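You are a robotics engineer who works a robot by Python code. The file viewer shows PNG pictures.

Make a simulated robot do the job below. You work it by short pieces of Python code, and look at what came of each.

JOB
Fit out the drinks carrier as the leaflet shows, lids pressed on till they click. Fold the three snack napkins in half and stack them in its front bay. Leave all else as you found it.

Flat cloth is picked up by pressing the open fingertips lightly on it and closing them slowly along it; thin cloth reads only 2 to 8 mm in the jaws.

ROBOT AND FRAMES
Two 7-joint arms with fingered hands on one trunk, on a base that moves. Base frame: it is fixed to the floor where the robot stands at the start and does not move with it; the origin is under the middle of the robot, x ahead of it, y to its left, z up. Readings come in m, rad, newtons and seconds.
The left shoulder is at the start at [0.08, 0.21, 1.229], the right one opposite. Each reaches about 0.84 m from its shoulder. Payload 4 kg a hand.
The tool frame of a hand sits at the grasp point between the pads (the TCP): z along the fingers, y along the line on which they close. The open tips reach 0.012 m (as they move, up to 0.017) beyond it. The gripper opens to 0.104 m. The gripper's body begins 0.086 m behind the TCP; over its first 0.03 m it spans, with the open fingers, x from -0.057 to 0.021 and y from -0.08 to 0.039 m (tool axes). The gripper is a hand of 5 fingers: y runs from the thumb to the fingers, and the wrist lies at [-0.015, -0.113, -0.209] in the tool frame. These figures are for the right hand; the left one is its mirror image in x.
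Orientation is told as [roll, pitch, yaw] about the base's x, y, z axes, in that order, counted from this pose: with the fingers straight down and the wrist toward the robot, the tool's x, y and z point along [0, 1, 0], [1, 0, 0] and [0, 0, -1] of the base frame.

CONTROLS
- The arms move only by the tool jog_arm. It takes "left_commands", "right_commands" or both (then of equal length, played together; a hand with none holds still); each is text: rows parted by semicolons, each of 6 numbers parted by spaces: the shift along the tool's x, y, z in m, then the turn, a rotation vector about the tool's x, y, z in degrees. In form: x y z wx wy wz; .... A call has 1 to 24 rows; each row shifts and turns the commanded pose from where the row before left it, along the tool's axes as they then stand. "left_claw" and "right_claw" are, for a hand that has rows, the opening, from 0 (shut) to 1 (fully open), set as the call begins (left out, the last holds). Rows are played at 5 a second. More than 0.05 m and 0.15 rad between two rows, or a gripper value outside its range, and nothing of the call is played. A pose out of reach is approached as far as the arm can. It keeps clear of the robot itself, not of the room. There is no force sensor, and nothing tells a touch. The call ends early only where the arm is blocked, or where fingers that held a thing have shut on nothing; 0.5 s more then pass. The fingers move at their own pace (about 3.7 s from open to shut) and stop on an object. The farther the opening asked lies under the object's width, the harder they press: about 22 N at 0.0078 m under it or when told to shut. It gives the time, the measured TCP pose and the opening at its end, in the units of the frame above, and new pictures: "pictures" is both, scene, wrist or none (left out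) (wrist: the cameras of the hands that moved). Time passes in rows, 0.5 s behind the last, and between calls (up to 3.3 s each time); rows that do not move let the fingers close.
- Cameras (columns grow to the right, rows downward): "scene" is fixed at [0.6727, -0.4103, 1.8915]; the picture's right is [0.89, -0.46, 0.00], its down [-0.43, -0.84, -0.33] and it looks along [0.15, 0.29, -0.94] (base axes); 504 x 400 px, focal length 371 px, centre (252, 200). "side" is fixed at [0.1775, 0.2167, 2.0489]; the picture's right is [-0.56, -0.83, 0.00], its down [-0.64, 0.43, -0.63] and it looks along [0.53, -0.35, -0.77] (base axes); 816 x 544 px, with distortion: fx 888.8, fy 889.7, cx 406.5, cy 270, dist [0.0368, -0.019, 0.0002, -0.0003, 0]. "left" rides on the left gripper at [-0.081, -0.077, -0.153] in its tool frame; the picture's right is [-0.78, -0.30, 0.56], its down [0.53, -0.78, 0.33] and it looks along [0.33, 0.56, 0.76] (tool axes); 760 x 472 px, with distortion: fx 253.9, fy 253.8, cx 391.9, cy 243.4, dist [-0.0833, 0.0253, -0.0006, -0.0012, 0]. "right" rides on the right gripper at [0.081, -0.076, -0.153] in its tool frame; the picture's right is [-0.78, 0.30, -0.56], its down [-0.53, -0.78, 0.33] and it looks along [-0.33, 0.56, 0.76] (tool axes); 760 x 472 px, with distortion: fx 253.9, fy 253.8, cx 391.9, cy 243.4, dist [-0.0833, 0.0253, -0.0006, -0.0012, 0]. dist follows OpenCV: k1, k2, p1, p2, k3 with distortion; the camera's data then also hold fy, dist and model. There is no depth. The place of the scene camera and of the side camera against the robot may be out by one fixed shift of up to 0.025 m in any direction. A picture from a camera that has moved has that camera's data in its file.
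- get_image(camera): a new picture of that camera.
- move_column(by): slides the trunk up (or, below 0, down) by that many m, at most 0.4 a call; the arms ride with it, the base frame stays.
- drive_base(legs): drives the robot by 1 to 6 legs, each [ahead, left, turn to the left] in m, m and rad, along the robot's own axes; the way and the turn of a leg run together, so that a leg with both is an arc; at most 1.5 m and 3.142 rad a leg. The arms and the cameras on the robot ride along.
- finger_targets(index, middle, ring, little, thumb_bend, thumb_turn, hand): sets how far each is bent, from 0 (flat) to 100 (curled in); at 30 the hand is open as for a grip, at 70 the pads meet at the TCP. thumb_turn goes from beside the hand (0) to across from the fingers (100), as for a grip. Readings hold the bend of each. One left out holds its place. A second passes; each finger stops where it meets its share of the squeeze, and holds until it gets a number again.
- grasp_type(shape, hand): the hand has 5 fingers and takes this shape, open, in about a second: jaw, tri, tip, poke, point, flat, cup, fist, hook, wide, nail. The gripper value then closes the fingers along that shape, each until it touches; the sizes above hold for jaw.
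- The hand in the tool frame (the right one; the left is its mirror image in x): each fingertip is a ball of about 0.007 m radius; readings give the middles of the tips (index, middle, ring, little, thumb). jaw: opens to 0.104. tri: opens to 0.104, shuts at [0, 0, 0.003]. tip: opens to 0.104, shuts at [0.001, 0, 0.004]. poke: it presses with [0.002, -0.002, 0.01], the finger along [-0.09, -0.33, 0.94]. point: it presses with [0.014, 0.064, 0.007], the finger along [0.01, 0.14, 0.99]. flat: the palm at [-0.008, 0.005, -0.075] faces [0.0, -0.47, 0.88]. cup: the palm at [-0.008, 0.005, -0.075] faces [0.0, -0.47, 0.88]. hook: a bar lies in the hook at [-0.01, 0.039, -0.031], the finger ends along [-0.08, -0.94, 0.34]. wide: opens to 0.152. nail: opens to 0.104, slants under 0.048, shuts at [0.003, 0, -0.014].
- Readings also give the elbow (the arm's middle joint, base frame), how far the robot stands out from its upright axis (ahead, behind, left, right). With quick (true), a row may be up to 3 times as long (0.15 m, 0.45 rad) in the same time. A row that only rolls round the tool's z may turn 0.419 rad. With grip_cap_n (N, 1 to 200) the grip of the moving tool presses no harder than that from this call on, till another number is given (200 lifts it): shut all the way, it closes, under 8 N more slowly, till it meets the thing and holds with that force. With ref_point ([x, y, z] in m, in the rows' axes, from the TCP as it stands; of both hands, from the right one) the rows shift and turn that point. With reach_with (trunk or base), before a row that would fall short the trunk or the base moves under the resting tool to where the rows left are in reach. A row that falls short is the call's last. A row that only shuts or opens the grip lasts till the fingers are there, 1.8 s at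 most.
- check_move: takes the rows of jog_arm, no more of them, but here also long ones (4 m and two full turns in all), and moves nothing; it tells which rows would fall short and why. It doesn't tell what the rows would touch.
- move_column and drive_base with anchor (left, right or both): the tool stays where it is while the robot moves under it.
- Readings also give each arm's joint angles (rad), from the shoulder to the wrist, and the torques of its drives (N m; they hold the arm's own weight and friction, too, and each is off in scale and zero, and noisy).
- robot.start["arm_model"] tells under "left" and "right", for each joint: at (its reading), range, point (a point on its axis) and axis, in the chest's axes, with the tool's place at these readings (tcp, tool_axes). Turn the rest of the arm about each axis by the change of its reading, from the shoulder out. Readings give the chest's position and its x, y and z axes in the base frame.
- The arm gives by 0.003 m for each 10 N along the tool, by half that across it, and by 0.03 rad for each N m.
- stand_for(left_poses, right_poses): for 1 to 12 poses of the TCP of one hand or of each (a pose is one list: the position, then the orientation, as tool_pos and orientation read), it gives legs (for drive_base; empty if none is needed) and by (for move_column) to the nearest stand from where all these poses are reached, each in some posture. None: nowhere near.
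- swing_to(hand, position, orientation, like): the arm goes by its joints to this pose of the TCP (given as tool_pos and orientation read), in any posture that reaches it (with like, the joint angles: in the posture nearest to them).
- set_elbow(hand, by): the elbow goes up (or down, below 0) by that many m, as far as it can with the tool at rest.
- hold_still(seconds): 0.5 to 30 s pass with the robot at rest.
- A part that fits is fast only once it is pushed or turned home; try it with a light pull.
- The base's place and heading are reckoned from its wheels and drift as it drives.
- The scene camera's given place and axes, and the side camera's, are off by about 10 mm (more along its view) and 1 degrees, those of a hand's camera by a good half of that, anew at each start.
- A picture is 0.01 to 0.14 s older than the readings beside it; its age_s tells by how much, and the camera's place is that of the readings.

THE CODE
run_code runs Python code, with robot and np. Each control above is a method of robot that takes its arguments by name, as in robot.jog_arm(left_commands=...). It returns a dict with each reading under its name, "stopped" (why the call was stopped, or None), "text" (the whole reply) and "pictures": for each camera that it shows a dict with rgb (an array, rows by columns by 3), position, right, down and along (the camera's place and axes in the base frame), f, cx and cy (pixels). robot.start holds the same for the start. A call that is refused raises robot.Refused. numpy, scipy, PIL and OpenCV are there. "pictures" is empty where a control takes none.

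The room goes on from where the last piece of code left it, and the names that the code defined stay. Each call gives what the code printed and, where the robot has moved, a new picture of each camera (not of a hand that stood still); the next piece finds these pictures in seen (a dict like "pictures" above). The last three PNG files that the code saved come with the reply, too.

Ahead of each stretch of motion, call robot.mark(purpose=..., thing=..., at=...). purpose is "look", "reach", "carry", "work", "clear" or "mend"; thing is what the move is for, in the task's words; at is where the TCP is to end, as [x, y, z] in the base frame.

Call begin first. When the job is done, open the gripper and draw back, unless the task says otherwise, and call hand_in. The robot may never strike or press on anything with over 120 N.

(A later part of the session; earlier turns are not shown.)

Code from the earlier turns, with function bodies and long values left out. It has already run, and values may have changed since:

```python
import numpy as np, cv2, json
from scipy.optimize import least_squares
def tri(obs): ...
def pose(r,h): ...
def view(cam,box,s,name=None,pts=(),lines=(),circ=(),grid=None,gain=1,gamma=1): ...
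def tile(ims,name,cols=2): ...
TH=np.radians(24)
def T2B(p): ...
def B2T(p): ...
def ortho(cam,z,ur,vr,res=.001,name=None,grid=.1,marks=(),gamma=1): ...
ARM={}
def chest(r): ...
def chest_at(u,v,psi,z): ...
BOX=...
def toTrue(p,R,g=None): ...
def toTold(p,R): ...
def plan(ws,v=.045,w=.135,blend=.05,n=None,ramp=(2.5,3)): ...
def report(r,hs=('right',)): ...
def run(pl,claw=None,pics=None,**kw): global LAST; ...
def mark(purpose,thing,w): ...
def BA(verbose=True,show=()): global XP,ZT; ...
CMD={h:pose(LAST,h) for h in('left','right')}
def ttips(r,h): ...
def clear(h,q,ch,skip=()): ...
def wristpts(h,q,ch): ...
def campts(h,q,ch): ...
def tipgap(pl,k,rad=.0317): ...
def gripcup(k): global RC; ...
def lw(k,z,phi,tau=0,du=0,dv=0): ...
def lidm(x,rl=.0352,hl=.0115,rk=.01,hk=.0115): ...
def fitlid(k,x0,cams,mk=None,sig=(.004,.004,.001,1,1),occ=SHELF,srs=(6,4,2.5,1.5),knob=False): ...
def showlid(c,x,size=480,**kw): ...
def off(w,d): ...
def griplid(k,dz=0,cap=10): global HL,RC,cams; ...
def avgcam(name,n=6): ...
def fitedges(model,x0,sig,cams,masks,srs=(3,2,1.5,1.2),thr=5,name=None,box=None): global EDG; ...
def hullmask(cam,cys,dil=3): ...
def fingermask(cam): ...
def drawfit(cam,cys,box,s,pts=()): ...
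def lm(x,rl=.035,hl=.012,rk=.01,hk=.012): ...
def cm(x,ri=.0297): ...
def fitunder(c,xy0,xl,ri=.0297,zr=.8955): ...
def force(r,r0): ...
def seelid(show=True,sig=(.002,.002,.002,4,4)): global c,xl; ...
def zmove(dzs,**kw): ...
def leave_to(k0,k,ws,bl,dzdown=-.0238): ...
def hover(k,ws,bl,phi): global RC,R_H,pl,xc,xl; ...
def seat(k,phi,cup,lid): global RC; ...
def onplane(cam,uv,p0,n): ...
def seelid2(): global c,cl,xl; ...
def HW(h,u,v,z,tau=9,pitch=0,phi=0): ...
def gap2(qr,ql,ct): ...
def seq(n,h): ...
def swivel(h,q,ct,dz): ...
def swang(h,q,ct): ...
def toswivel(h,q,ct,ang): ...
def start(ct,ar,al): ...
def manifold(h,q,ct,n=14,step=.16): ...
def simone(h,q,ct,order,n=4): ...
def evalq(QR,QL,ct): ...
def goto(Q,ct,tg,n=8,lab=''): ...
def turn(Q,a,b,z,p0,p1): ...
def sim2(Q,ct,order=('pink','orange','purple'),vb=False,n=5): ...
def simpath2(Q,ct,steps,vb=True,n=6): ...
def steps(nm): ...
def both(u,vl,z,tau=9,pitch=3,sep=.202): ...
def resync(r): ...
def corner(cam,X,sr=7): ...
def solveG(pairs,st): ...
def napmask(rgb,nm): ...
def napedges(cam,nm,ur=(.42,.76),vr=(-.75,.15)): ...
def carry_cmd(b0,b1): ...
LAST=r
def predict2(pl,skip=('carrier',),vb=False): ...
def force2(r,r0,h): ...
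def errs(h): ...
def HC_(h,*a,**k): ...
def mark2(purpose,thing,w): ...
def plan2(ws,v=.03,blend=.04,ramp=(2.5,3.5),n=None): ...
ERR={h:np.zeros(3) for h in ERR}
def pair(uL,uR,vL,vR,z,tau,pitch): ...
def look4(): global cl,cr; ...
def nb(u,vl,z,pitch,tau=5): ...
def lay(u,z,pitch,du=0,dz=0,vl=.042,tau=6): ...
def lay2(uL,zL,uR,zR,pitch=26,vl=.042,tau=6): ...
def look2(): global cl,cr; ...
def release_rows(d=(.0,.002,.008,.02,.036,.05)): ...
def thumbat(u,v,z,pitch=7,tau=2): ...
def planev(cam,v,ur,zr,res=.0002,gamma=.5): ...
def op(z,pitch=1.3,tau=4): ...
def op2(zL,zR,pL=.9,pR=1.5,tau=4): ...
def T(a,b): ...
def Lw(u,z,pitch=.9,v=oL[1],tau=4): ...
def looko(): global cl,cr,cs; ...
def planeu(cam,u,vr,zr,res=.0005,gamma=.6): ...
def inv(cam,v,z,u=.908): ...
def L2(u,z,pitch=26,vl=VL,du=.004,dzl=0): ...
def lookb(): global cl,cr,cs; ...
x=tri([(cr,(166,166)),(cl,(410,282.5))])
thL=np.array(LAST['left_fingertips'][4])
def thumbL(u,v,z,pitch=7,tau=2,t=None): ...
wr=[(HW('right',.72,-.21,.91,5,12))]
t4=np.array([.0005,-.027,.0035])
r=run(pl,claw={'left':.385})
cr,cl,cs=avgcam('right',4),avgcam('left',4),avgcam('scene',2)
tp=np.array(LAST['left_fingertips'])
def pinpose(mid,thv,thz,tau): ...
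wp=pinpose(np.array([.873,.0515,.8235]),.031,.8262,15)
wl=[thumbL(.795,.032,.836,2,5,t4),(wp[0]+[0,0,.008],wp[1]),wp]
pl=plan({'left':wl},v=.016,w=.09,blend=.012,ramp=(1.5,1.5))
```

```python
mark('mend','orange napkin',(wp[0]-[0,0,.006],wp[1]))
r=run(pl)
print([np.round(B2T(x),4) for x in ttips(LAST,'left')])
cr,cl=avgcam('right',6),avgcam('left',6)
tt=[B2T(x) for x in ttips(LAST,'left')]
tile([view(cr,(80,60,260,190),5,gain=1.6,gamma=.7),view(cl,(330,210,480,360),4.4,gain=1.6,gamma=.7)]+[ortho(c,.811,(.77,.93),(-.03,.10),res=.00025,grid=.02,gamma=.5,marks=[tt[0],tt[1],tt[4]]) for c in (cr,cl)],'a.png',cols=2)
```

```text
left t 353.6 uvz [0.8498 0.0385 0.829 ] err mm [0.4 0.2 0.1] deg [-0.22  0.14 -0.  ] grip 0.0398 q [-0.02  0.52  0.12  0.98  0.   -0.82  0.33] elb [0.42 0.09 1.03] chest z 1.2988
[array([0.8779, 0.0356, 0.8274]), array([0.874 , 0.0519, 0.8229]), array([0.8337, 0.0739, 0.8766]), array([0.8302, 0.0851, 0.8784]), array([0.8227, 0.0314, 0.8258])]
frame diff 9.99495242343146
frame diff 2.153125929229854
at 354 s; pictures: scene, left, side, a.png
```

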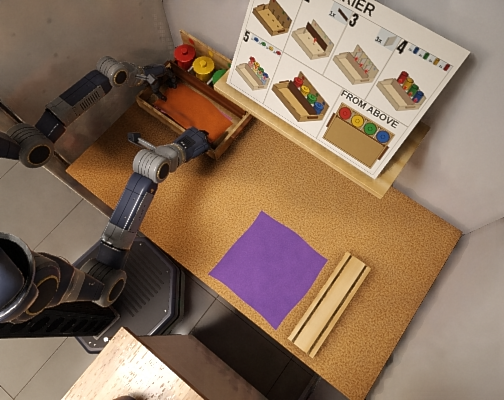

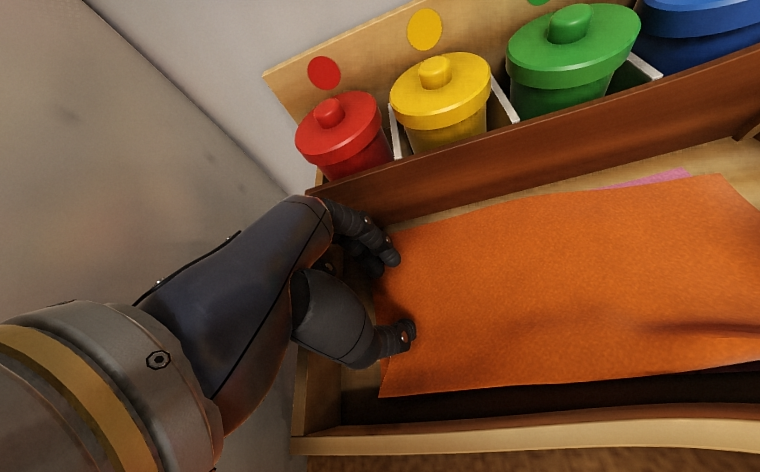

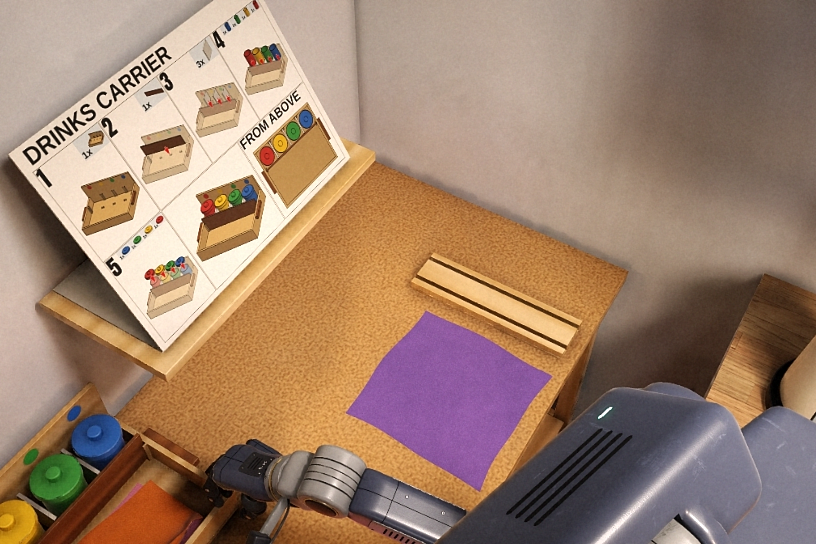

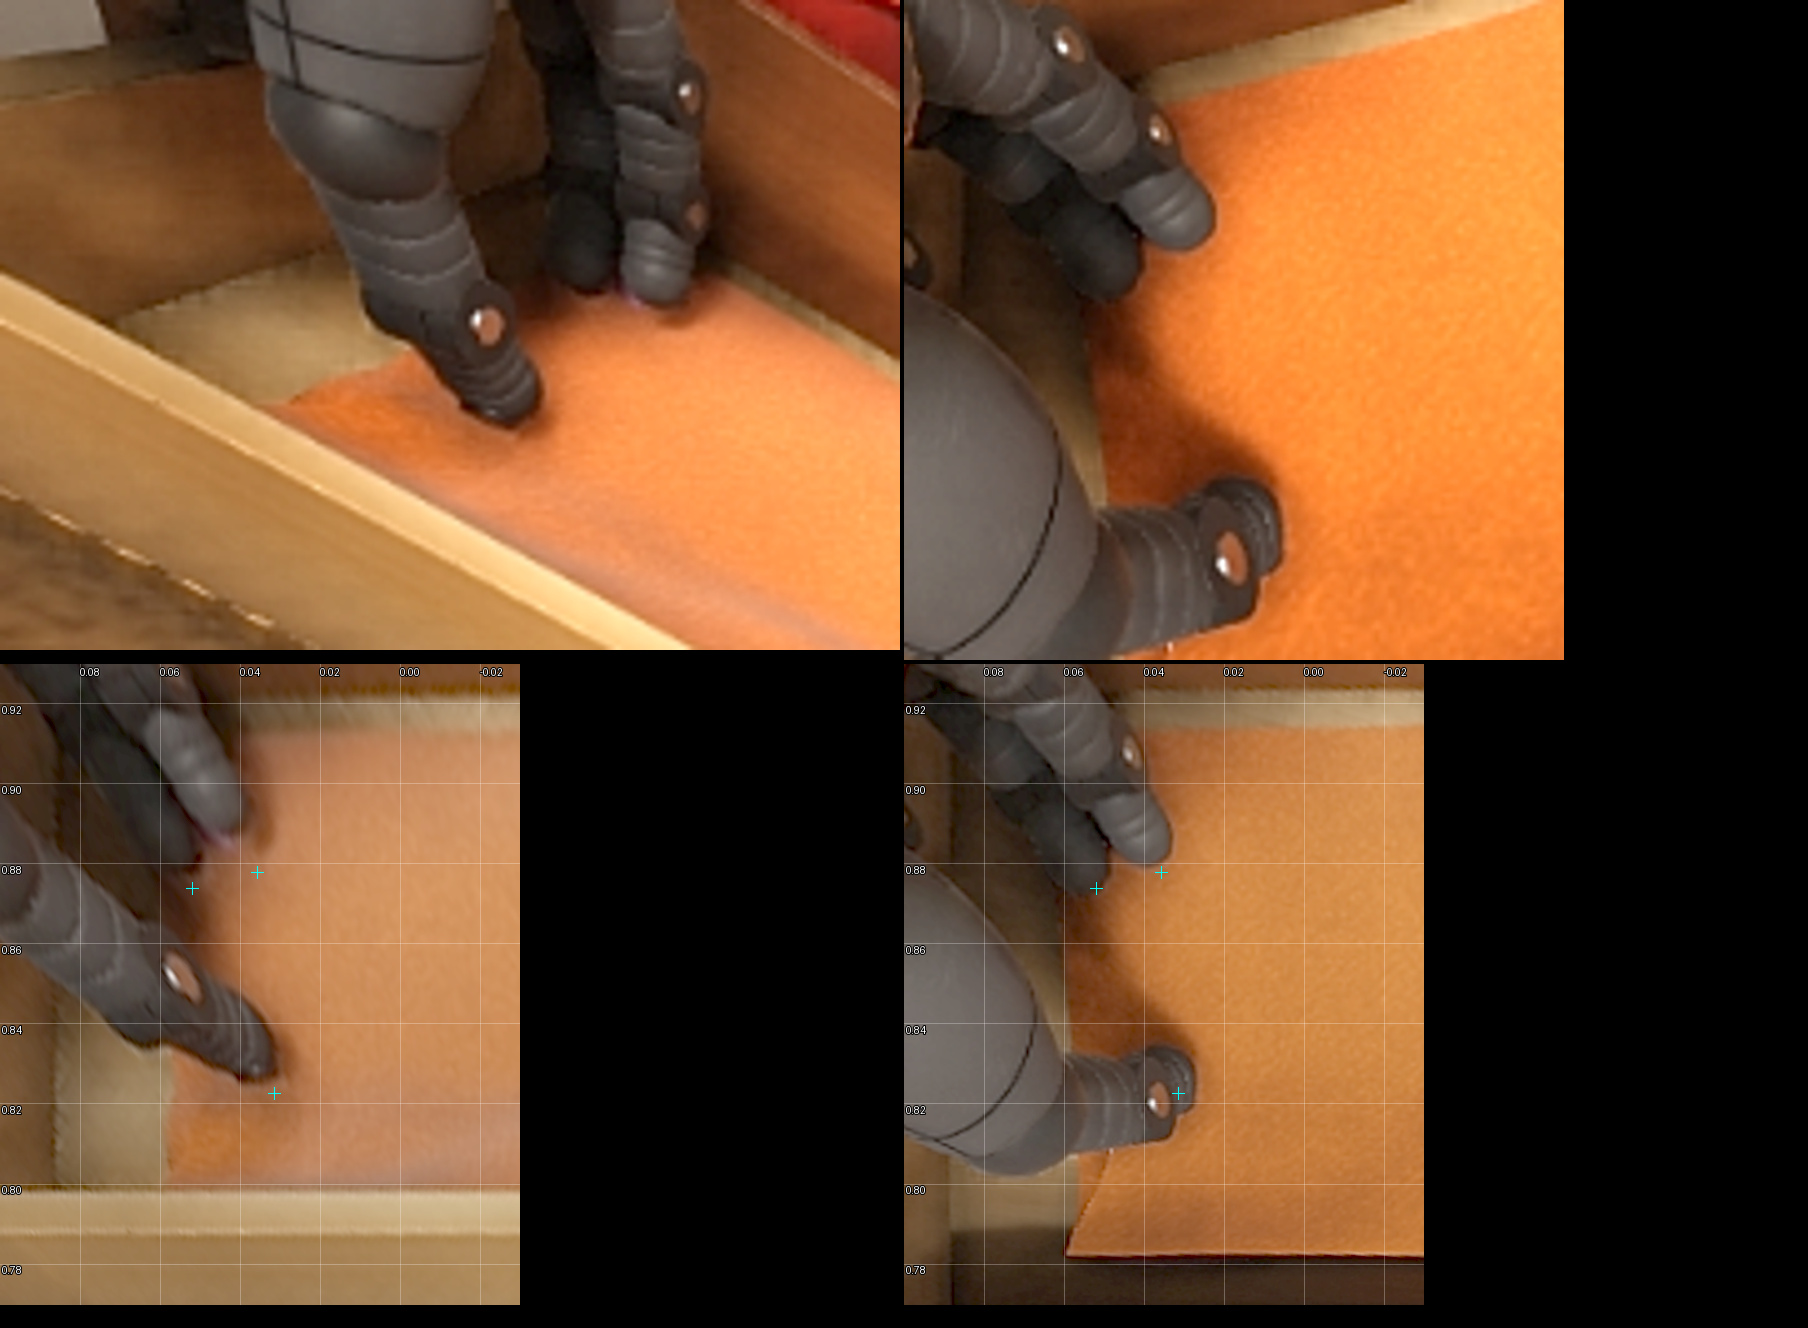

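```python
r0=LAST
d=T2B(np.array([-.003,0,0.]))-T2B(np.zeros(3))
r=run({'left':[toTold(wp[0]+d*f+[0,0,-dz],wp[1]) for f,dz in ((.6,.002),(1,.0045),(1,.0065))]})
print([np.round(B2T(x),4) for x in ttips(LAST,'left')],force2(r,r0,'left'),LAST['left_bend'])
```

```text
left t 354.7 uvz [0.848  0.0381 0.8268] err mm [ 1.6 -0.2  4.4] deg [ 0.3  -0.33 -0.12] grip 0.0398 q [-0.02  0.52  0.12  0.98 -0.01 -0.8   0.34] elb [0.42 0.09 1.03] chest z 1.2989
[array([0.8761, 0.0352, 0.8254]), array([0.8722, 0.0515, 0.821 ]), array([0.8316, 0.0731, 0.8746]), array([0.8272, 0.0851, 0.8776]), array([0.8209, 0.0311, 0.8233])] [ 1.3 -1.4 -6.5] [55.0, 55.0, 95.0, 96.0, 55.0, 100.0]
at 355 s; pictures: scene, side
```

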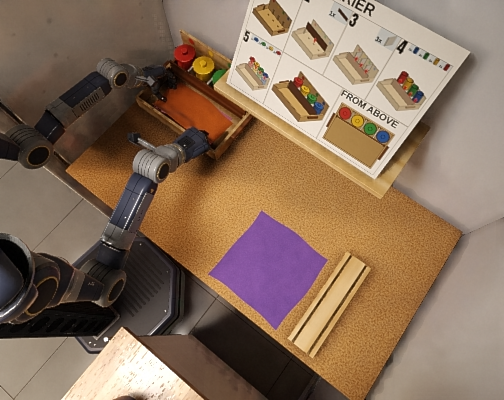

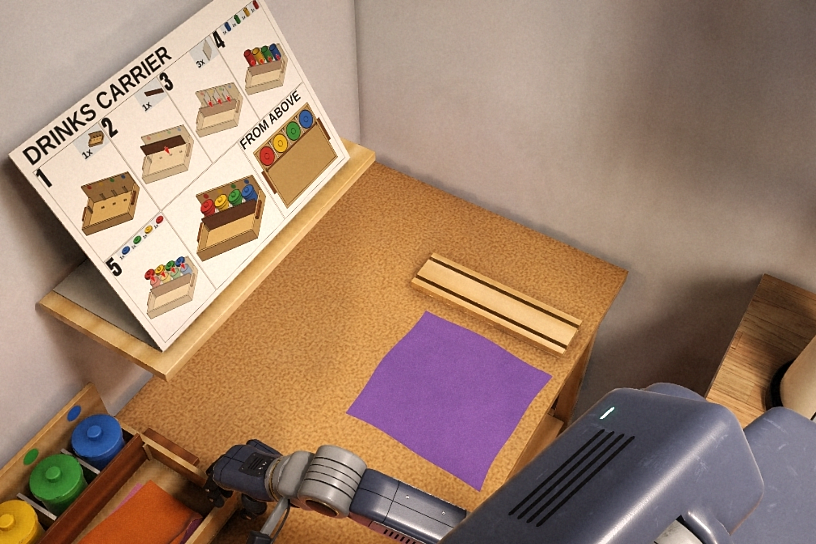

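```python
def pinpose2(mid,thv,thz,tau,dw):
    t1=tp[1]+[0,dw/2,0]; t4_=tp[4]-[0,dw/2,0]
    def f(x):
        p,R=HW('left',x[0],x[1],x[2],tau,x[3],x[4]); a=B2T(p+R@t1); b=B2T(p+R@t4_)
        return np.r_[a-mid,b[1]-thv,b[2]-thz]*1000
    x=least_squares(f,[.84,.04,.82,0,0]).x; p,R=HW('left',x[0],x[1],x[2],tau,x[3],x[4]); return p+ERR['left'],R
fs=(.25,.5,.75,.95,1.)
pl={'left':[toTold(*pinpose2(np.array([.8705,.0515,.8172]),.031+.008*f,.8197-.0004*f,15,.026*f)) for f in fs]}
predict2(pl)
mark('mend','orange napkin',toTrue(*pl['left'][-1]))
r=run(pl,claw={'left':.635})
if r['stopped']:
    for h in ('left','right'): CMD[h]=pose(LAST,h)
print([np.round(B2T(x),4) for x in ttips(LAST,'left')],force2(r,r0,'left'),LAST['left_bend'])
cr,cl,cs=avgcam('right',4),avgcam('left',4),avgcam('scene',2)
tile([ortho(c,.813,(.72,.98),(-.28,.12),res=.0005,grid=.05,gamma=.6) for c in (cr,cl,cs)],'a.png',cols=2)
```

```text
left rows 5 dmax 0.513 q [ 0.05  0.49  0.09  0.99  0.21 -0.83  0.02] elb [0.41 0.1  1.03] (0.023, 'elbow', 'cab', 3)
ikerr 0.0 gap (0.155, 'cam', 'cam', 3) cams 0.159
left t 356.1 uvz [0.8343 0.0415 0.8261] err mm [ 2.4 -0.5  3.8] deg [ 0.66 -0.7   0.13] grip 0.0638 q [ 0.04  0.48  0.09  1.02  0.19 -0.83  0.03] elb [0.41 0.1  1.02] chest z 1.2988
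[array([0.8749, 0.0344, 0.8252]), array([0.874 , 0.0515, 0.8211]), array([0.8236, 0.0785, 0.874 ]), array([0.8221, 0.0912, 0.8768]), array([0.7936, 0.0379, 0.8223])] [-3.   0.9 -4.8] [45.0, 45.0, 95.0, 96.0, 47.0, 99.0]
frame diff 1.7922149122807018
frame diff 7.159359203092477
frame diff 0.8237929894179894
at 356 s; pictures: scene, left, side, a.png
```

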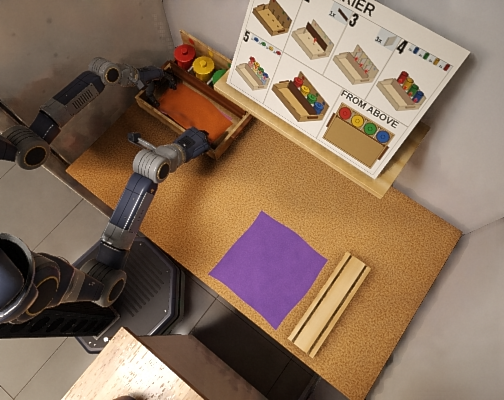

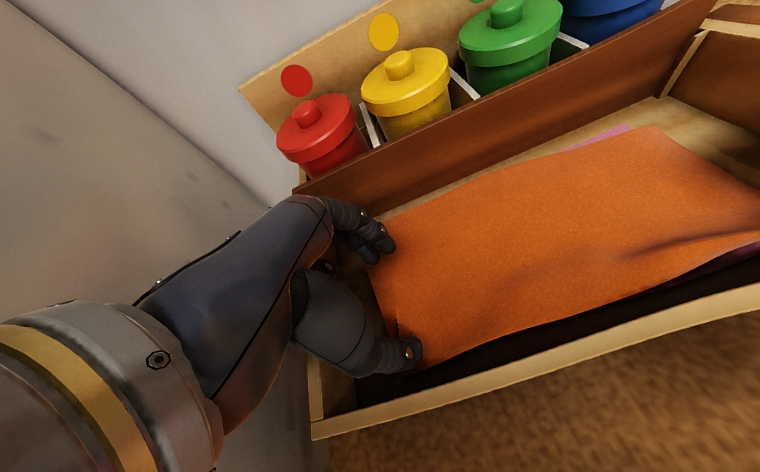

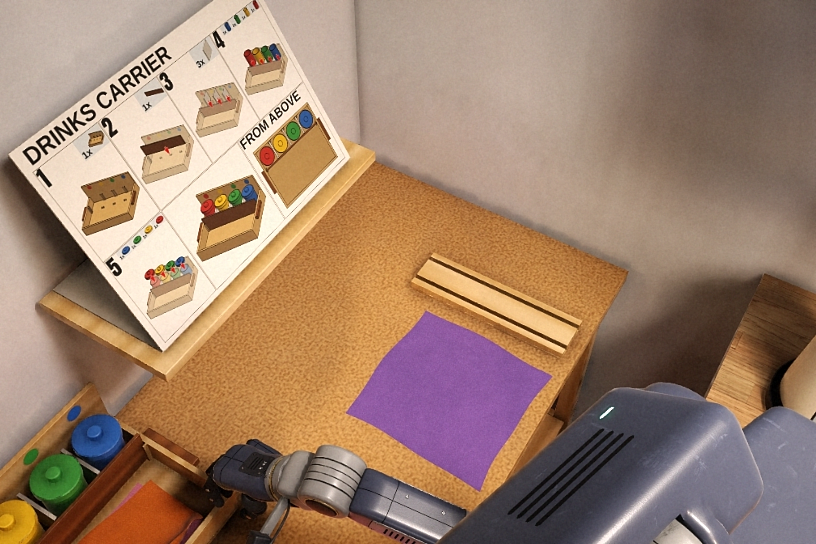

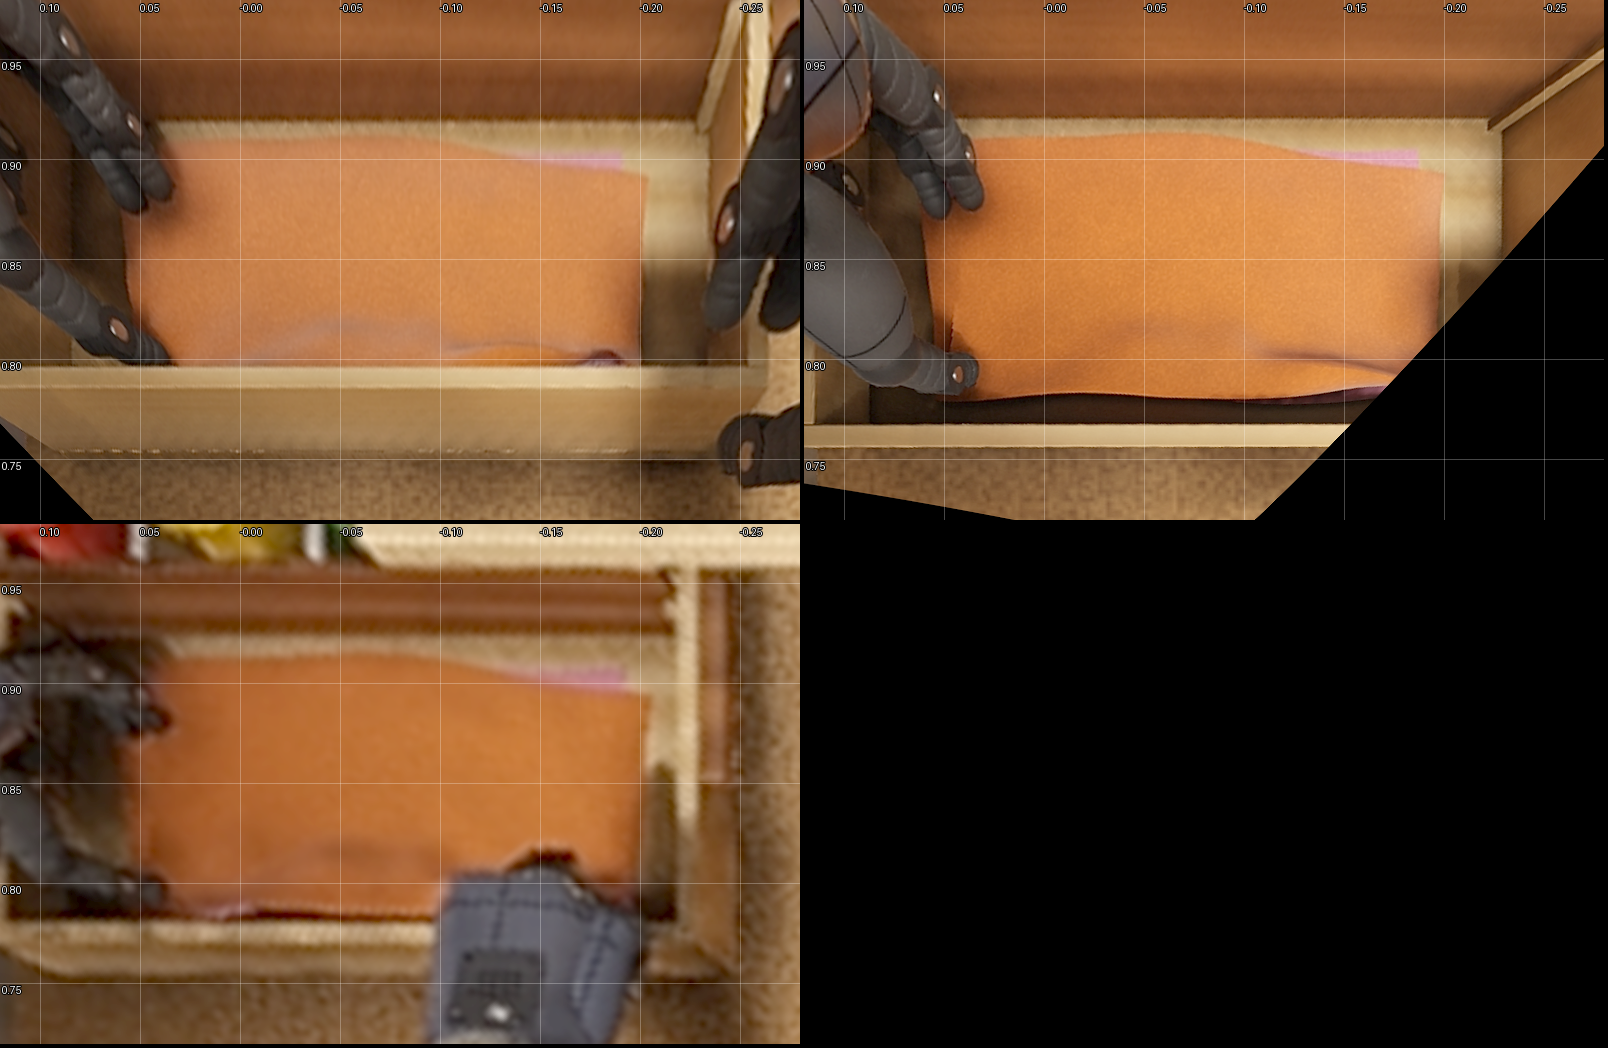

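```python
print(BOX)
print({k:np.round(B2T(v),4) for k,v in XP.items() if k.startswith('pu')})
```

```text
{'shelf': ((0.808, -0.712, 1.112), (1.07, -0.231, 1.135)), 'leaf': ((0.835, -0.7, 1.13), (1.07, -0.25, 1.22)), 'leaf2': ((0.88, -0.7, 1.2), (1.07, -0.25, 1.5)), 'table': ((0.433, -0.985, 0.76), (1.03, 0.125, 0.8)), 'cab': ((0.385, 0.19, 0), (1.1, 0.9, 2)), 'wall': ((1.038, -2, 0), (1.2, 1, 2)), 'rwall': ((-1, -1.2, 0), (1.2, -1.0, 2)), 'counter': ((-0.5, -1, 0), (0.23, -0.385, 0.915)), 'kettle': ((-0.2, -1, 0), (0.16, -0.5, 1.05)), 'back': ((1.007, -0.243, 0.8), (1.016, 0.1, 0.93)), 'carrier': ((0.758, -0.243, 0.8), (1.016, 0.1, 0.85))}
{'puA': array([ 0.7118, -0.4609,  0.8008]), 'puB': array([ 0.7076, -0.7102,  0.8011]), 'puC': array([ 0.4568, -0.7023,  0.8011]), 'puD': array([ 0.4598, -0.454 ,  0.8004])}
at 356 s; pictures: none, as the robot has not moved
```

```python
ct=toTrue(*chest(LAST)); print('chest',np.round(B2T(ct[0]),4),np.degrees(np.arctan2(ct[1][1,0],ct[1][0,0])-TH))
bp=toTrue(np.array([*LAST['robot x, y, heading'][:2],0.]),np.eye(3))[0]; print('base',np.round(B2T(bp),4))
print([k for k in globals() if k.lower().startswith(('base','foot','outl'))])
cs=avgcam('scene',4)
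tile([ortho(cs,z,(-.25,.6),(-.6,.3),res=.001,grid=.1,gamma=.55,marks=[B2T(bp)]) for z in (.0,.22)],'a.png',cols=2)
```

```text
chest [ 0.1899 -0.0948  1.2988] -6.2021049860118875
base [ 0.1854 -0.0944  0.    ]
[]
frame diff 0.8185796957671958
at 356 s; pictures: a.png
```

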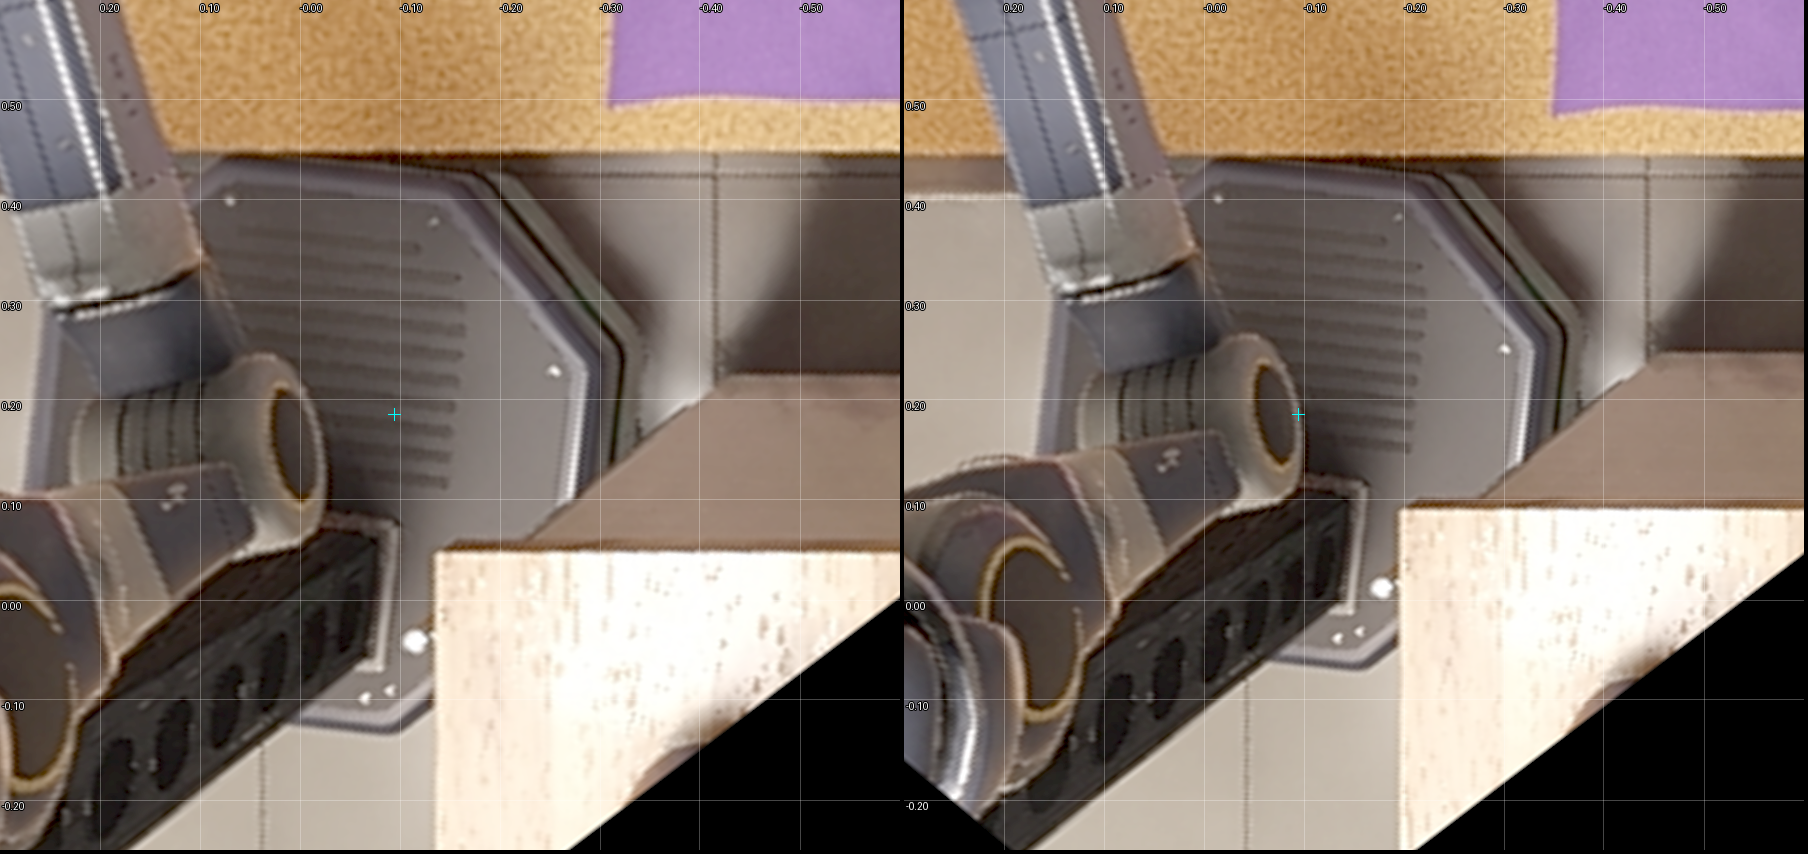

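```python
napedges(cs,'purple')
Q0={h:np.array(LAST[h+'_joint angles']) for h in ARM}
Qa=simpath2(Q0,ct,[('out',{'left':HW('left',.72,.005,.915,6,10),'right':HW('right',.72,-.21,.91,5,12)})])
for psi,zc in ((-21,1.24),(-21,1.2988),(-24,1.26)):
    print('psi',psi,'zc',zc)
    c1=turn(Qa,-6.2,psi,1.2988,(.1854,-.0944),(.1854,-.0944))
    Qb=simpath2(Qa,c1,[('mid',both(.66,-.38,.92,5,5,.21))])
    c2=chest_at(.1854,-.0944,psi,zc)
    dz=zc-1.2988
    Qc=simpath2(Qb,c2,[('hov',pair(.59,.586,-.478,-.687,.85,4,1.3)),('pin',pair(.5875,.583,-.478,-.687,.811,4,1.3)),('lift',nb(.60,-.478,.95,6,4.8)),('c1',nb(.66,-.40,.96,10,5.3)),('c2',nb(.70,-.2,.97,14,6)),('c3',lay(.745,.99,19,vl=.02)),('c4',lay(.80,.99,24,vl=.031)),('c5',lay(.905,.96,28,vl=.031)),('c6',lay(.866,.916,26,vl=.031)),('c7',lay(.808,.858,26,vl=.031))])
```

```text
purple v edges at mid -0.4625 -0.7105
[[-0.473  -0.5    -0.528  -0.556  -0.586  -0.614  -0.642  -0.67   -0.698 ]
 [ 0.466   0.47    0.47    0.468   0.466   0.466   0.466   0.464   0.46  ]
 [ 0.71    0.708   0.71    0.714   0.714   0.712   0.708   0.704   0.704 ]
 [ 0.5875  0.589   0.59    0.5905  0.5905  0.589   0.587   0.584   0.582 ]]
out    e0.000 | r q[-0.35  0.21  0.03  1.59] d0.391 elb[ 0.28 -0.3   1.  ] (0.072, 'elbow', 'counter') | l q[-0.13  0.09  0.    1.75] d0.353 elb[0.3 0.1 1. ] (0.024, 'elbow', 'cab')  (0.098, 'wrist', 'cam')
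psi -21 zc 1.24
   turn (0.047, 'elbow', 'counter', 'right', np.float64(1.0)) {'left': [0.729, -0.137, 0.916], 'right': [0.675, -0.345, 0.911]}
mid    e0.000 | r q[0.24 0.65 0.21 1.1 ] d0.491 elb[ 0.33 -0.41  1.05] (0.046, 'elbow', 'counter') | l q[-0.66  0.66 -0.22  1.07] d0.496 elb[ 0.43 -0.07  1.05] (0.066, 'elbow', 'cab')  (0.082, 'fore', 'cam')
hov    e0.000 | r q[0.48 0.75 0.23 0.92] d0.520 elb[ 0.32 -0.46  1.01] (0.059, 'elbow', 'counter') | l q[-0.89  0.98 -0.22  0.53] d0.568 elb[ 0.41 -0.15  1.06] (0.108, 'palm', 'table')  (0.033, 'elbow', 'wrist')
pin    e0.000 | r q[0.49 0.73 0.24 0.83] d0.533 elb[ 0.31 -0.46  1.  ] (0.059, 'elbow', 'counter') | l q[-0.91  0.99 -0.22  0.38] d0.582 elb[ 0.41 -0.16  1.06] (0.069, 'palm', 'table')  (0.031, 'elbow', 'wrist')
lift   e0.000 | r q[0.47 0.85 0.25 1.07] d0.495 elb[ 0.33 -0.47  1.03] (0.061, 'elbow', 'counter') | l q[-0.87  1.02 -0.24  0.75] d0.544 elb[ 0.42 -0.16  1.07] (0.092, 'palm', 'table')  (0.03, 'elbow', 'wrist')
c1     e0.000 | r q[0.28 0.76 0.24 1.23] d0.467 elb[ 0.34 -0.43  1.01] (0.085, 'elbow', 'counter') | l q[-0.68  0.81 -0.26  1.14] d0.484 elb[ 0.45 -0.1   1.02] (0.121, 'upper', 'cab')  (0.055, 'fore', 'cam')
c2     e0.000 | r q[-0.12  0.51  0.12  1.62] d0.385 elb[ 0.31 -0.35  0.97] (0.044, 'elbow', 'counter') | l q[-0.33  0.35 -0.2   1.85] d0.330 elb[0.41 0.02 0.95] (0.086, 'upper', 'cab')  (0.087, 'fore', 'cam')
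c3     e0.000 | r q[-0.57  0.58 -0.07  1.53] d0.405 elb[ 0.33 -0.29  0.98] (0.045, 'elbow', 'counter') | l q[0.16 0.13 0.13 2.14] d0.254 elb[0.36 0.06 0.94] (0.059, 'elbow', 'cab')  (0.093, 'wrist', 'cam')
c4     e0.000 | r q[-0.58  0.67 -0.07  1.31] d0.451 elb[ 0.36 -0.29  0.99] (0.042, 'palm', 'shelf') | l q[0.19 0.22 0.15 1.97] d0.298 elb[0.38 0.06 0.94] (0.058, 'elbow', 'cab')  (0.091, 'wrist', 'cam')
c5     e0.000 | r q[-0.56  0.95 -0.06  0.68] d0.552 elb[ 0.42 -0.28  1.05] (0.021, 'palm', 'shelf') | l q[0.22 0.42 0.16 1.54] d0.402 elb[0.44 0.05 0.96] (0.061, 'elbow', 'cab')  (0.09, 'wrist', 'cam')
c6     e0.000 | r q[-0.57  0.79 -0.06  0.83] d0.532 elb[ 0.38 -0.28  1.02] (0.036, 'link', 'shelf') | l q[0.2  0.26 0.16 1.61] d0.387 elb[0.4  0.06 0.95] (0.061, 'elbow', 'cab')  (0.09, 'wrist', 'cam')
c7     e0.000 | r q[-0.6   0.55 -0.04  1.01] d0.506 elb[ 0.33 -0.29  0.98] (0.084, 'palm', 'shelf') | l q[0.18 0.01 0.15 1.67] d0.373 elb[0.32 0.07 0.94] (0.058, 'elbow', 'cab')  (0.091, 'wrist', 'cam')
psi -21 zc 1.2988
   turn (0.047, 'elbow', 'counter', 'right', np.float64(1.0)) {'left': [0.729, -0.137, 0.916], 'right': [0.675, -0.345, 0.911]}
mid    e0.000 | r q[0.24 0.65 0.21 1.1 ] d0.491 elb[ 0.33 -0.41  1.05] (0.046, 'elbow', 'counter') | l q[-0.66  0.66 -0.22  1.07] d0.496 elb[ 0.43 -0.07  1.05] (0.066, 'elbow', 'cab')  (0.082, 'fore', 'cam')
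hov    e0.000 | r q[0.49 0.73 0.24 0.75] d0.543 elb[ 0.31 -0.46  1.06] (0.091, 'elbow', 'kettle') | l q[-0.92  1.02 -0.23  0.25] d0.590 elb[ 0.41 -0.16  1.13] (0.108, 'palm', 'table')  (0.035, 'elbow', 'wrist')
pin    e0.007 | r q[0.51 0.74 0.26 0.61] d0.560 elb[ 0.31 -0.46  1.07] (0.069, 'palm', 'table') | l q[-0.95  1.05 -0.25  0.07] d0.598 elb[ 0.41 -0.17  1.13] (0.072, 'palm', 'table')  (0.036, 'elbow', 'wrist')
lift   e0.000 | r q[0.47 0.78 0.26 0.98] d0.510 elb[ 0.32 -0.46  1.07] (0.09, 'elbow', 'kettle') | l q[-0.87  0.98 -0.25  0.64] d0.557 elb[ 0.42 -0.15  1.12] (0.094, 'palm', 'table')  (0.029, 'elbow', 'wrist')
c1     e0.000 | r q[0.27 0.68 0.25 1.15] d0.482 elb[ 0.33 -0.42  1.05] (0.103, 'elbow', 'kettle') | l q[-0.68  0.74 -0.27  1.05] d0.499 elb[ 0.44 -0.09  1.07] (0.117, 'upper', 'cab')  (0.043, 'elbow', 'wrist')
c2     e0.000 | r q[-0.13  0.41  0.13  1.53] d0.404 elb[ 0.29 -0.34  1.02] (0.064, 'elbow', 'counter') | l q[-0.32  0.23 -0.2   1.76] d0.352 elb[0.38 0.04 1.  ] (0.082, 'upper', 'cab')  (0.087, 'fore', 'cam')
c3     e0.000 | r q[-0.59  0.48 -0.04  1.45] d0.423 elb[ 0.31 -0.29  1.02] (0.064, 'elbow', 'counter') | l q[ 0.12 -0.02  0.16  2.04] d0.281 elb[0.31 0.07 1.  ] (0.056, 'elbow', 'cab')  (0.093, 'wrist', 'cam')
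c4     e0.000 | r q[-0.6   0.6  -0.04  1.22] d0.469 elb[ 0.34 -0.29  1.04] (0.042, 'palm', 'shelf') | l q[0.15 0.09 0.19 1.87] d0.324 elb[0.35 0.07 1.  ] (0.061, 'elbow', 'cab')  (0.092, 'wrist', 'cam')
c5     e0.000 | r q[-0.58  0.94  0.    0.5 ] d0.571 elb[ 0.41 -0.27  1.11] (0.021, 'palm', 'shelf') | l q[0.19 0.35 0.2  1.42] d0.428 elb[0.42 0.05 1.01] (0.06, 'elbow', 'cab')  (0.091, 'wrist', 'cam')
c6     e0.000 | r q[-0.6   0.78  0.    0.65] d0.556 elb[ 0.38 -0.28  1.07] (0.036, 'link', 'shelf') | l q[0.17 0.21 0.2  1.47] d0.419 elb[0.38 0.06 1.  ] (0.061, 'elbow', 'cab')  (0.091, 'wrist', 'cam')
c7     e0.000 | r q[-0.65  0.56  0.06  0.8 ] d0.537 elb[ 0.33 -0.28  1.04] (0.084, 'palm', 'shelf') | l q[ 0.14 -0.    0.19  1.49] d0.415 elb[0.32 0.07 1.  ] (0.06, 'elbow', 'cab')  (0.092, 'wrist', 'cam')
psi -24 zc 1.26
   turn (0.046, 'elbow', 'counter', 'right', np.float64(1.0)) {'left': [0.726, -0.165, 0.916], 'right': [0.661, -0.37, 0.911]}
mid    e0.000 | r q[0.19 0.67 0.18 1.05] d0.499 elb[ 0.32 -0.42  1.05] (0.046, 'elbow', 'counter') | l q[-0.62  0.63 -0.2   1.13] d0.486 elb[ 0.43 -0.07  1.04] (0.074, 'elbow', 'cab')  (0.086, 'fore', 'cam')
hov    e0.000 | r q[0.43 0.77 0.2  0.83] d0.534 elb[ 0.31 -0.46  1.03] (0.072, 'elbow', 'counter') | l q[-0.85  0.92 -0.21  0.56] d0.566 elb[ 0.42 -0.15  1.06] (0.108, 'palm', 'table')  (0.04, 'elbow', 'wrist')
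pin    e0.000 | r q[0.44 0.76 0.21 0.71] d0.548 elb[ 0.3  -0.46  1.03] (0.069, 'palm', 'table') | l q[-0.87  0.94 -0.21  0.39] d0.581 elb[ 0.41 -0.16  1.07] (0.069, 'palm', 'table')  (0.04, 'elbow', 'wrist')
lift   e0.000 | r q[0.42 0.84 0.22 1.01] d0.506 elb[ 0.32 -0.47  1.05] (0.076, 'elbow', 'counter') | l q[-0.83  0.96 -0.23  0.8 ] d0.538 elb[ 0.43 -0.16  1.07] (0.092, 'palm', 'table')  (0.039, 'elbow', 'wrist')
c1     e0.000 | r q[0.23 0.75 0.2  1.16] d0.480 elb[ 0.33 -0.43  1.03] (0.09, 'elbow', 'counter') | l q[-0.64  0.75 -0.24  1.17] d0.478 elb[ 0.44 -0.1   1.03] (0.126, 'upper', 'cab')  (0.059, 'fore', 'cam')
c2     e0.000 | r q[-0.16  0.5   0.09  1.55] d0.401 elb[ 0.3  -0.35  0.99] (0.046, 'elbow', 'counter') | l q[-0.29  0.27 -0.17  1.87] d0.325 elb[0.4  0.03 0.97] (0.09, 'upper', 'cab')  (0.089, 'fore', 'cam')
c3     e0.000 | r q[-0.61  0.57 -0.08  1.46] d0.421 elb[ 0.32 -0.29  1.  ] (0.047, 'elbow', 'counter') | l q[0.18 0.04 0.2  2.14] d0.254 elb[0.34 0.06 0.96] (0.063, 'elbow', 'cab')  (0.093, 'wrist', 'cam')
c4     e0.000 | r q[-0.62  0.68 -0.08  1.23] d0.468 elb[ 0.35 -0.29  1.01] (0.042, 'palm', 'shelf') | l q[0.21 0.14 0.22 1.97] d0.298 elb[0.37 0.05 0.96] (0.067, 'elbow', 'cab')  (0.092, 'wrist', 'cam')
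c5     e0.000 | r q[-0.61  1.   -0.06  0.52] d0.569 elb[ 0.41 -0.27  1.08] (0.021, 'palm', 'shelf') | l q[0.24 0.37 0.22 1.54] d0.402 elb[0.43 0.04 0.97] (0.068, 'elbow', 'cab')  (0.091, 'wrist', 'cam')
c6     e0.000 | r q[-0.62  0.83 -0.06  0.7 ] d0.550 elb[ 0.38 -0.28  1.04] (0.036, 'link', 'shelf') | l q[0.22 0.21 0.22 1.6 ] d0.390 elb[0.39 0.05 0.96] (0.07, 'elbow', 'cab')  (0.091, 'wrist', 'cam')
c7     e0.000 | r q[-0.65  0.6  -0.04  0.88] d0.525 elb[ 0.32 -0.29  1.  ] (0.084, 'palm', 'shelf') | l q[ 0.19 -0.03  0.21  1.64] d0.381 elb[0.32 0.07 0.96] (0.067, 'elbow', 'cab')  (0.092, 'wrist', 'cam')
at 356 s; pictures: none, as the robot has not moved
```

```python
p0,R0=toTrue(*CMD['left'])
up=T2B(np.array([.002,0,.02]))-T2B(np.zeros(3))
wl=[(p0+up,R0),HW('left',.815,.035,.895,9,5),HW('left',.76,.018,.915,7,8),HW('left',.72,.005,.917,6,9)]
pl=plan({'left':wl},v=.04,blend=.03,ramp=(2,2.5)); predict2(pl)
mark('clear','orange napkin',wl[-1])
r=run(pl)
if r['stopped']:
    for h in ('left','right'): CMD[h]=pose(LAST,h)
cr,cl,cs=avgcam('right',3),avgcam('left',3),avgcam('scene',2)
tile([ortho(c,.814,(.72,.98),(-.28,.12),res=.0005,grid=.05,gamma=.6) for c in (cr,cl,cs)],'a.png',cols=2)
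```

```text
left rows 9 dmax 0.503 q [-0.32  0.05  0.07  1.76 -0.45 -1.05  1.07] elb [0.28 0.11 1.  ] (0.023, 'elbow', 'cab', 0)
ikerr 0.0 gap (0.027, 'cam', 'cam', 8) cams 0.035
left t 358.3 uvz [0.7203 0.0047 0.917 ] err mm [ 0.3 -0.3  0. ] deg [-19.27  -4.47  25.15] grip 0.0642 q [-0.31  0.04  0.06  1.76 -0.46 -1.04  1.08] elb [0.28 0.11 1.  ] chest z 1.2988
frame diff 7.115755092179602
frame diff 15.110296796015463
frame diff 0.8209193121693121
at 358 s; pictures: scene, left, side, a.png
```

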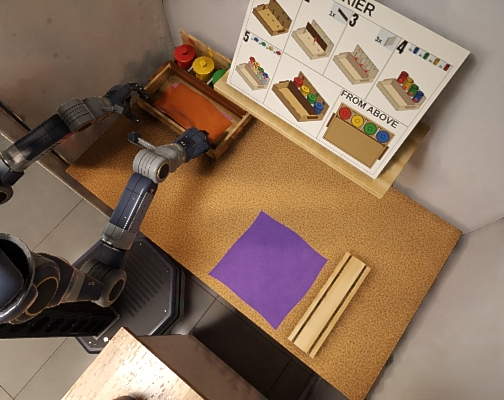

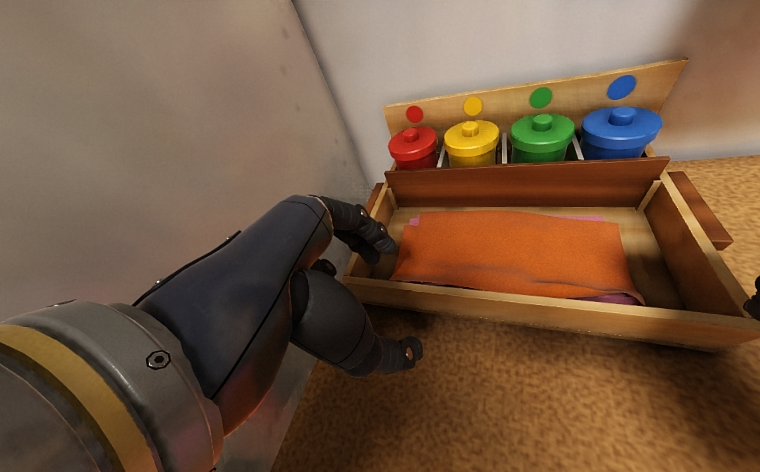

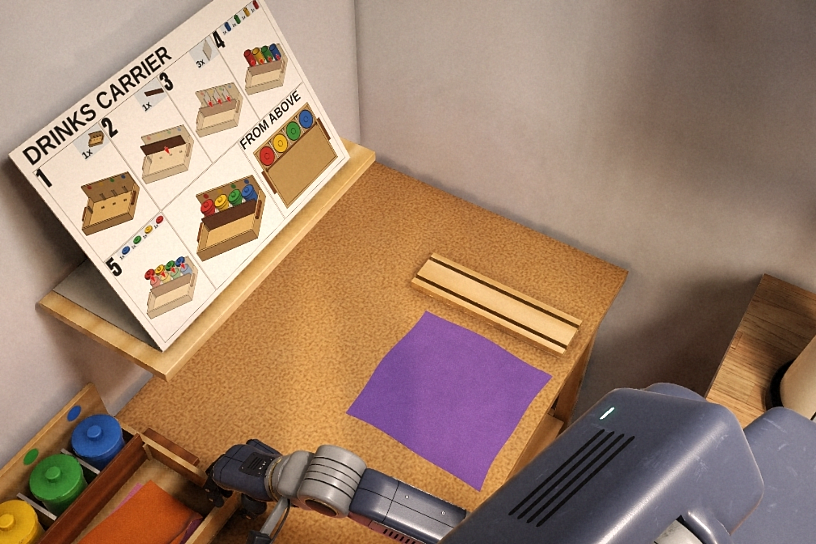

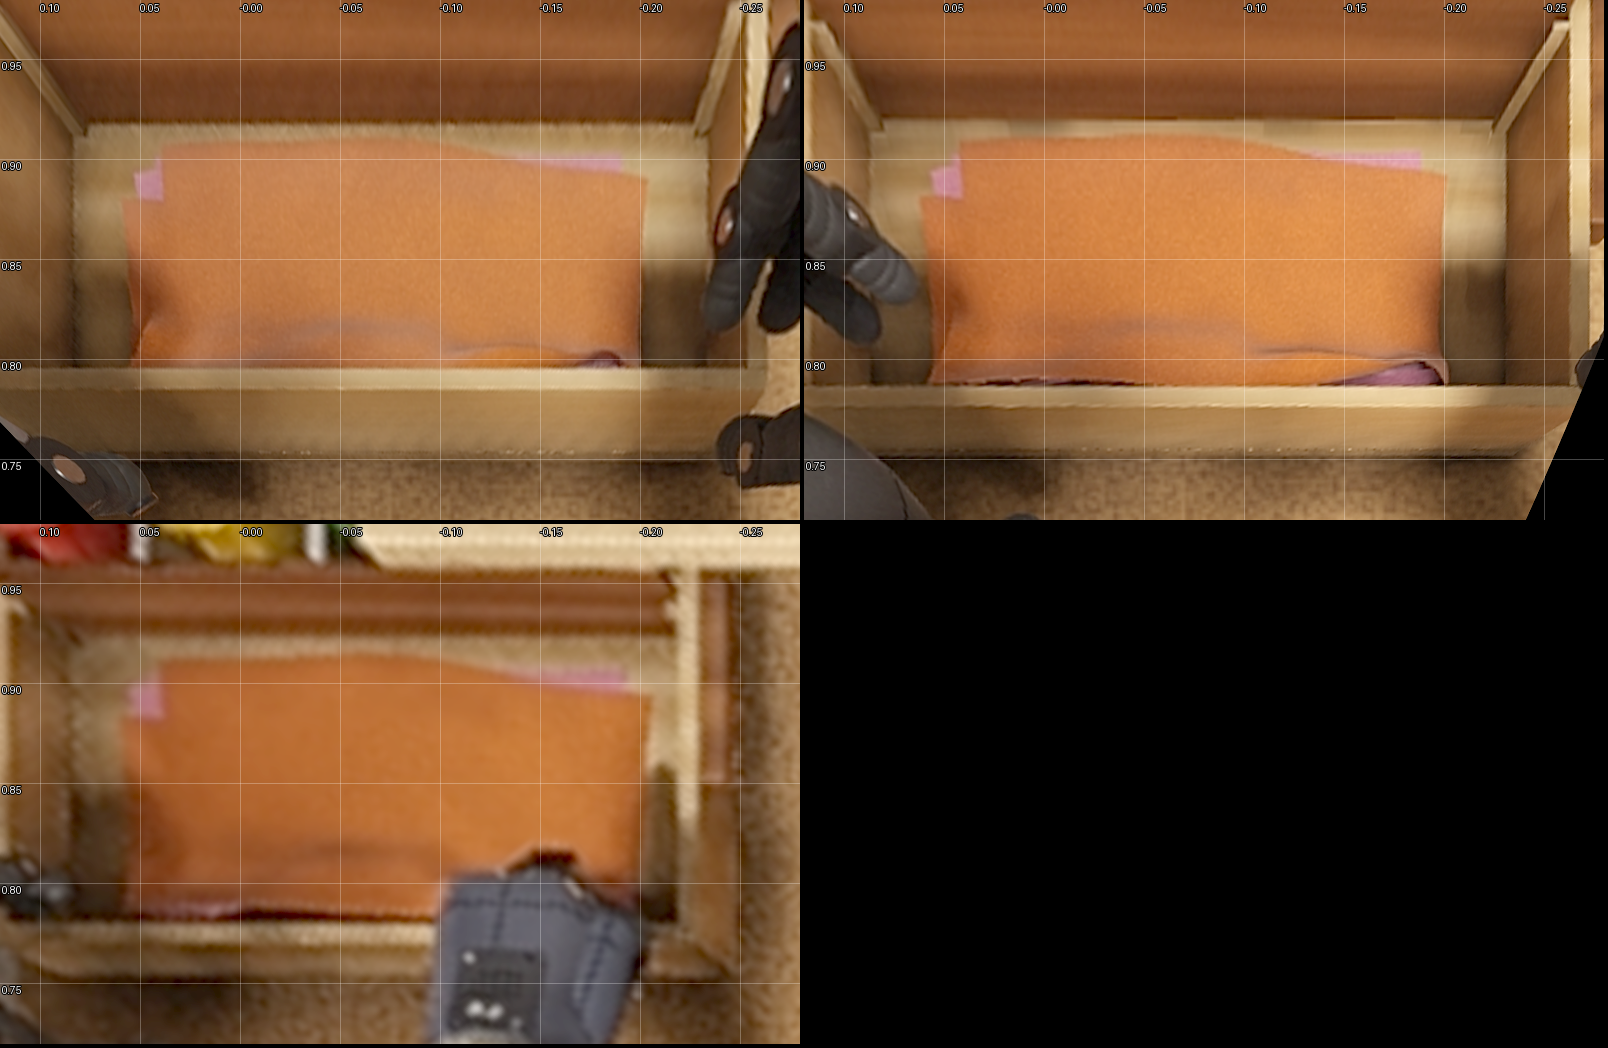

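```python
R0=np.array([[0,1,0],[1,0,0],[0,0,-1.]])
report(LAST,('left','right'))
import types
used={}
for k,v in list(globals().items()):
    if isinstance(v,types.FunctionType):
        def names(c):
            s=set(c.co_names)
            for k2 in c.co_consts:
                if isinstance(k2,types.CodeType): s|=names(k2)
            return s
        for n in names(v.__code__): used.setdefault(n,[]).append(k)
for n in ['p0','up','d','x','P','tp','T','L2','inv','fs','wl','wr','wp','t4','Q0','Qa','Qb','Qc','c1','c2','dz','ct','bp','psi','zc','tt','a','b','c','f','w0','w1','w2','w3','op','op2','Lw','z0','VL','SEP','nm','o','k','v','h','n','used','names']:
    if n in used: print(n,used[n])
```

```text
left t 358.3 uvz [0.7203 0.0047 0.917 ] err mm [ 0.3 -0.3  0. ] deg [ 0.03 -0.26  0.19] grip 0.0642 q [-0.31  0.04  0.06  1.76 -0.46 -1.04  1.08] elb [0.28 0.11 1.  ] chest z 1.2988
right t 358.3 uvz [ 0.7205 -0.21    0.9103] err mm [0.5 0.  0.3] deg [ 0.21 -0.03 -0.12] grip 0.0235 q [-0.35  0.2   0.02  1.6  -0.13 -0.95  0.28] elb [ 0.28 -0.3   1.  ] chest z 1.2988
x ['tri', 'BA', 'fitbox', 'fitmulti', 'fitcyl', 'fitedges', 'fitunder', 'solveG', 'pinpose', 'pinpose2']
tp ['pinpose', 'pinpose2']
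T ['R2ori', 'tips', 'BA', 'setT', 'T2B', 'chest', 'ik', 'interp', 'dist', 'lerp', 'rows_of', 'tpose', 'report', 'fitbox', 'ttips', 'fitmulti', 'rel', 'tool_for', 'xof', 'err_comp', 'intool', 'fitcyl', 'relc', 'campts', 'tipgap', 'fitedges', 'swivel', 'toswivel', 'manifold', 'resync', 'napedges']
inv ['BA', 'ik', 'fitbox', 'fitmulti', 'fitcyl', 'fitedges']
ct ['px2tool']
c ['diam', 'seelid', 'hover', 'seelid2']
SEP ['nb', 'lay', 'lay2', 'L2']
at 358 s; pictures: none, as the robot has not moved
```

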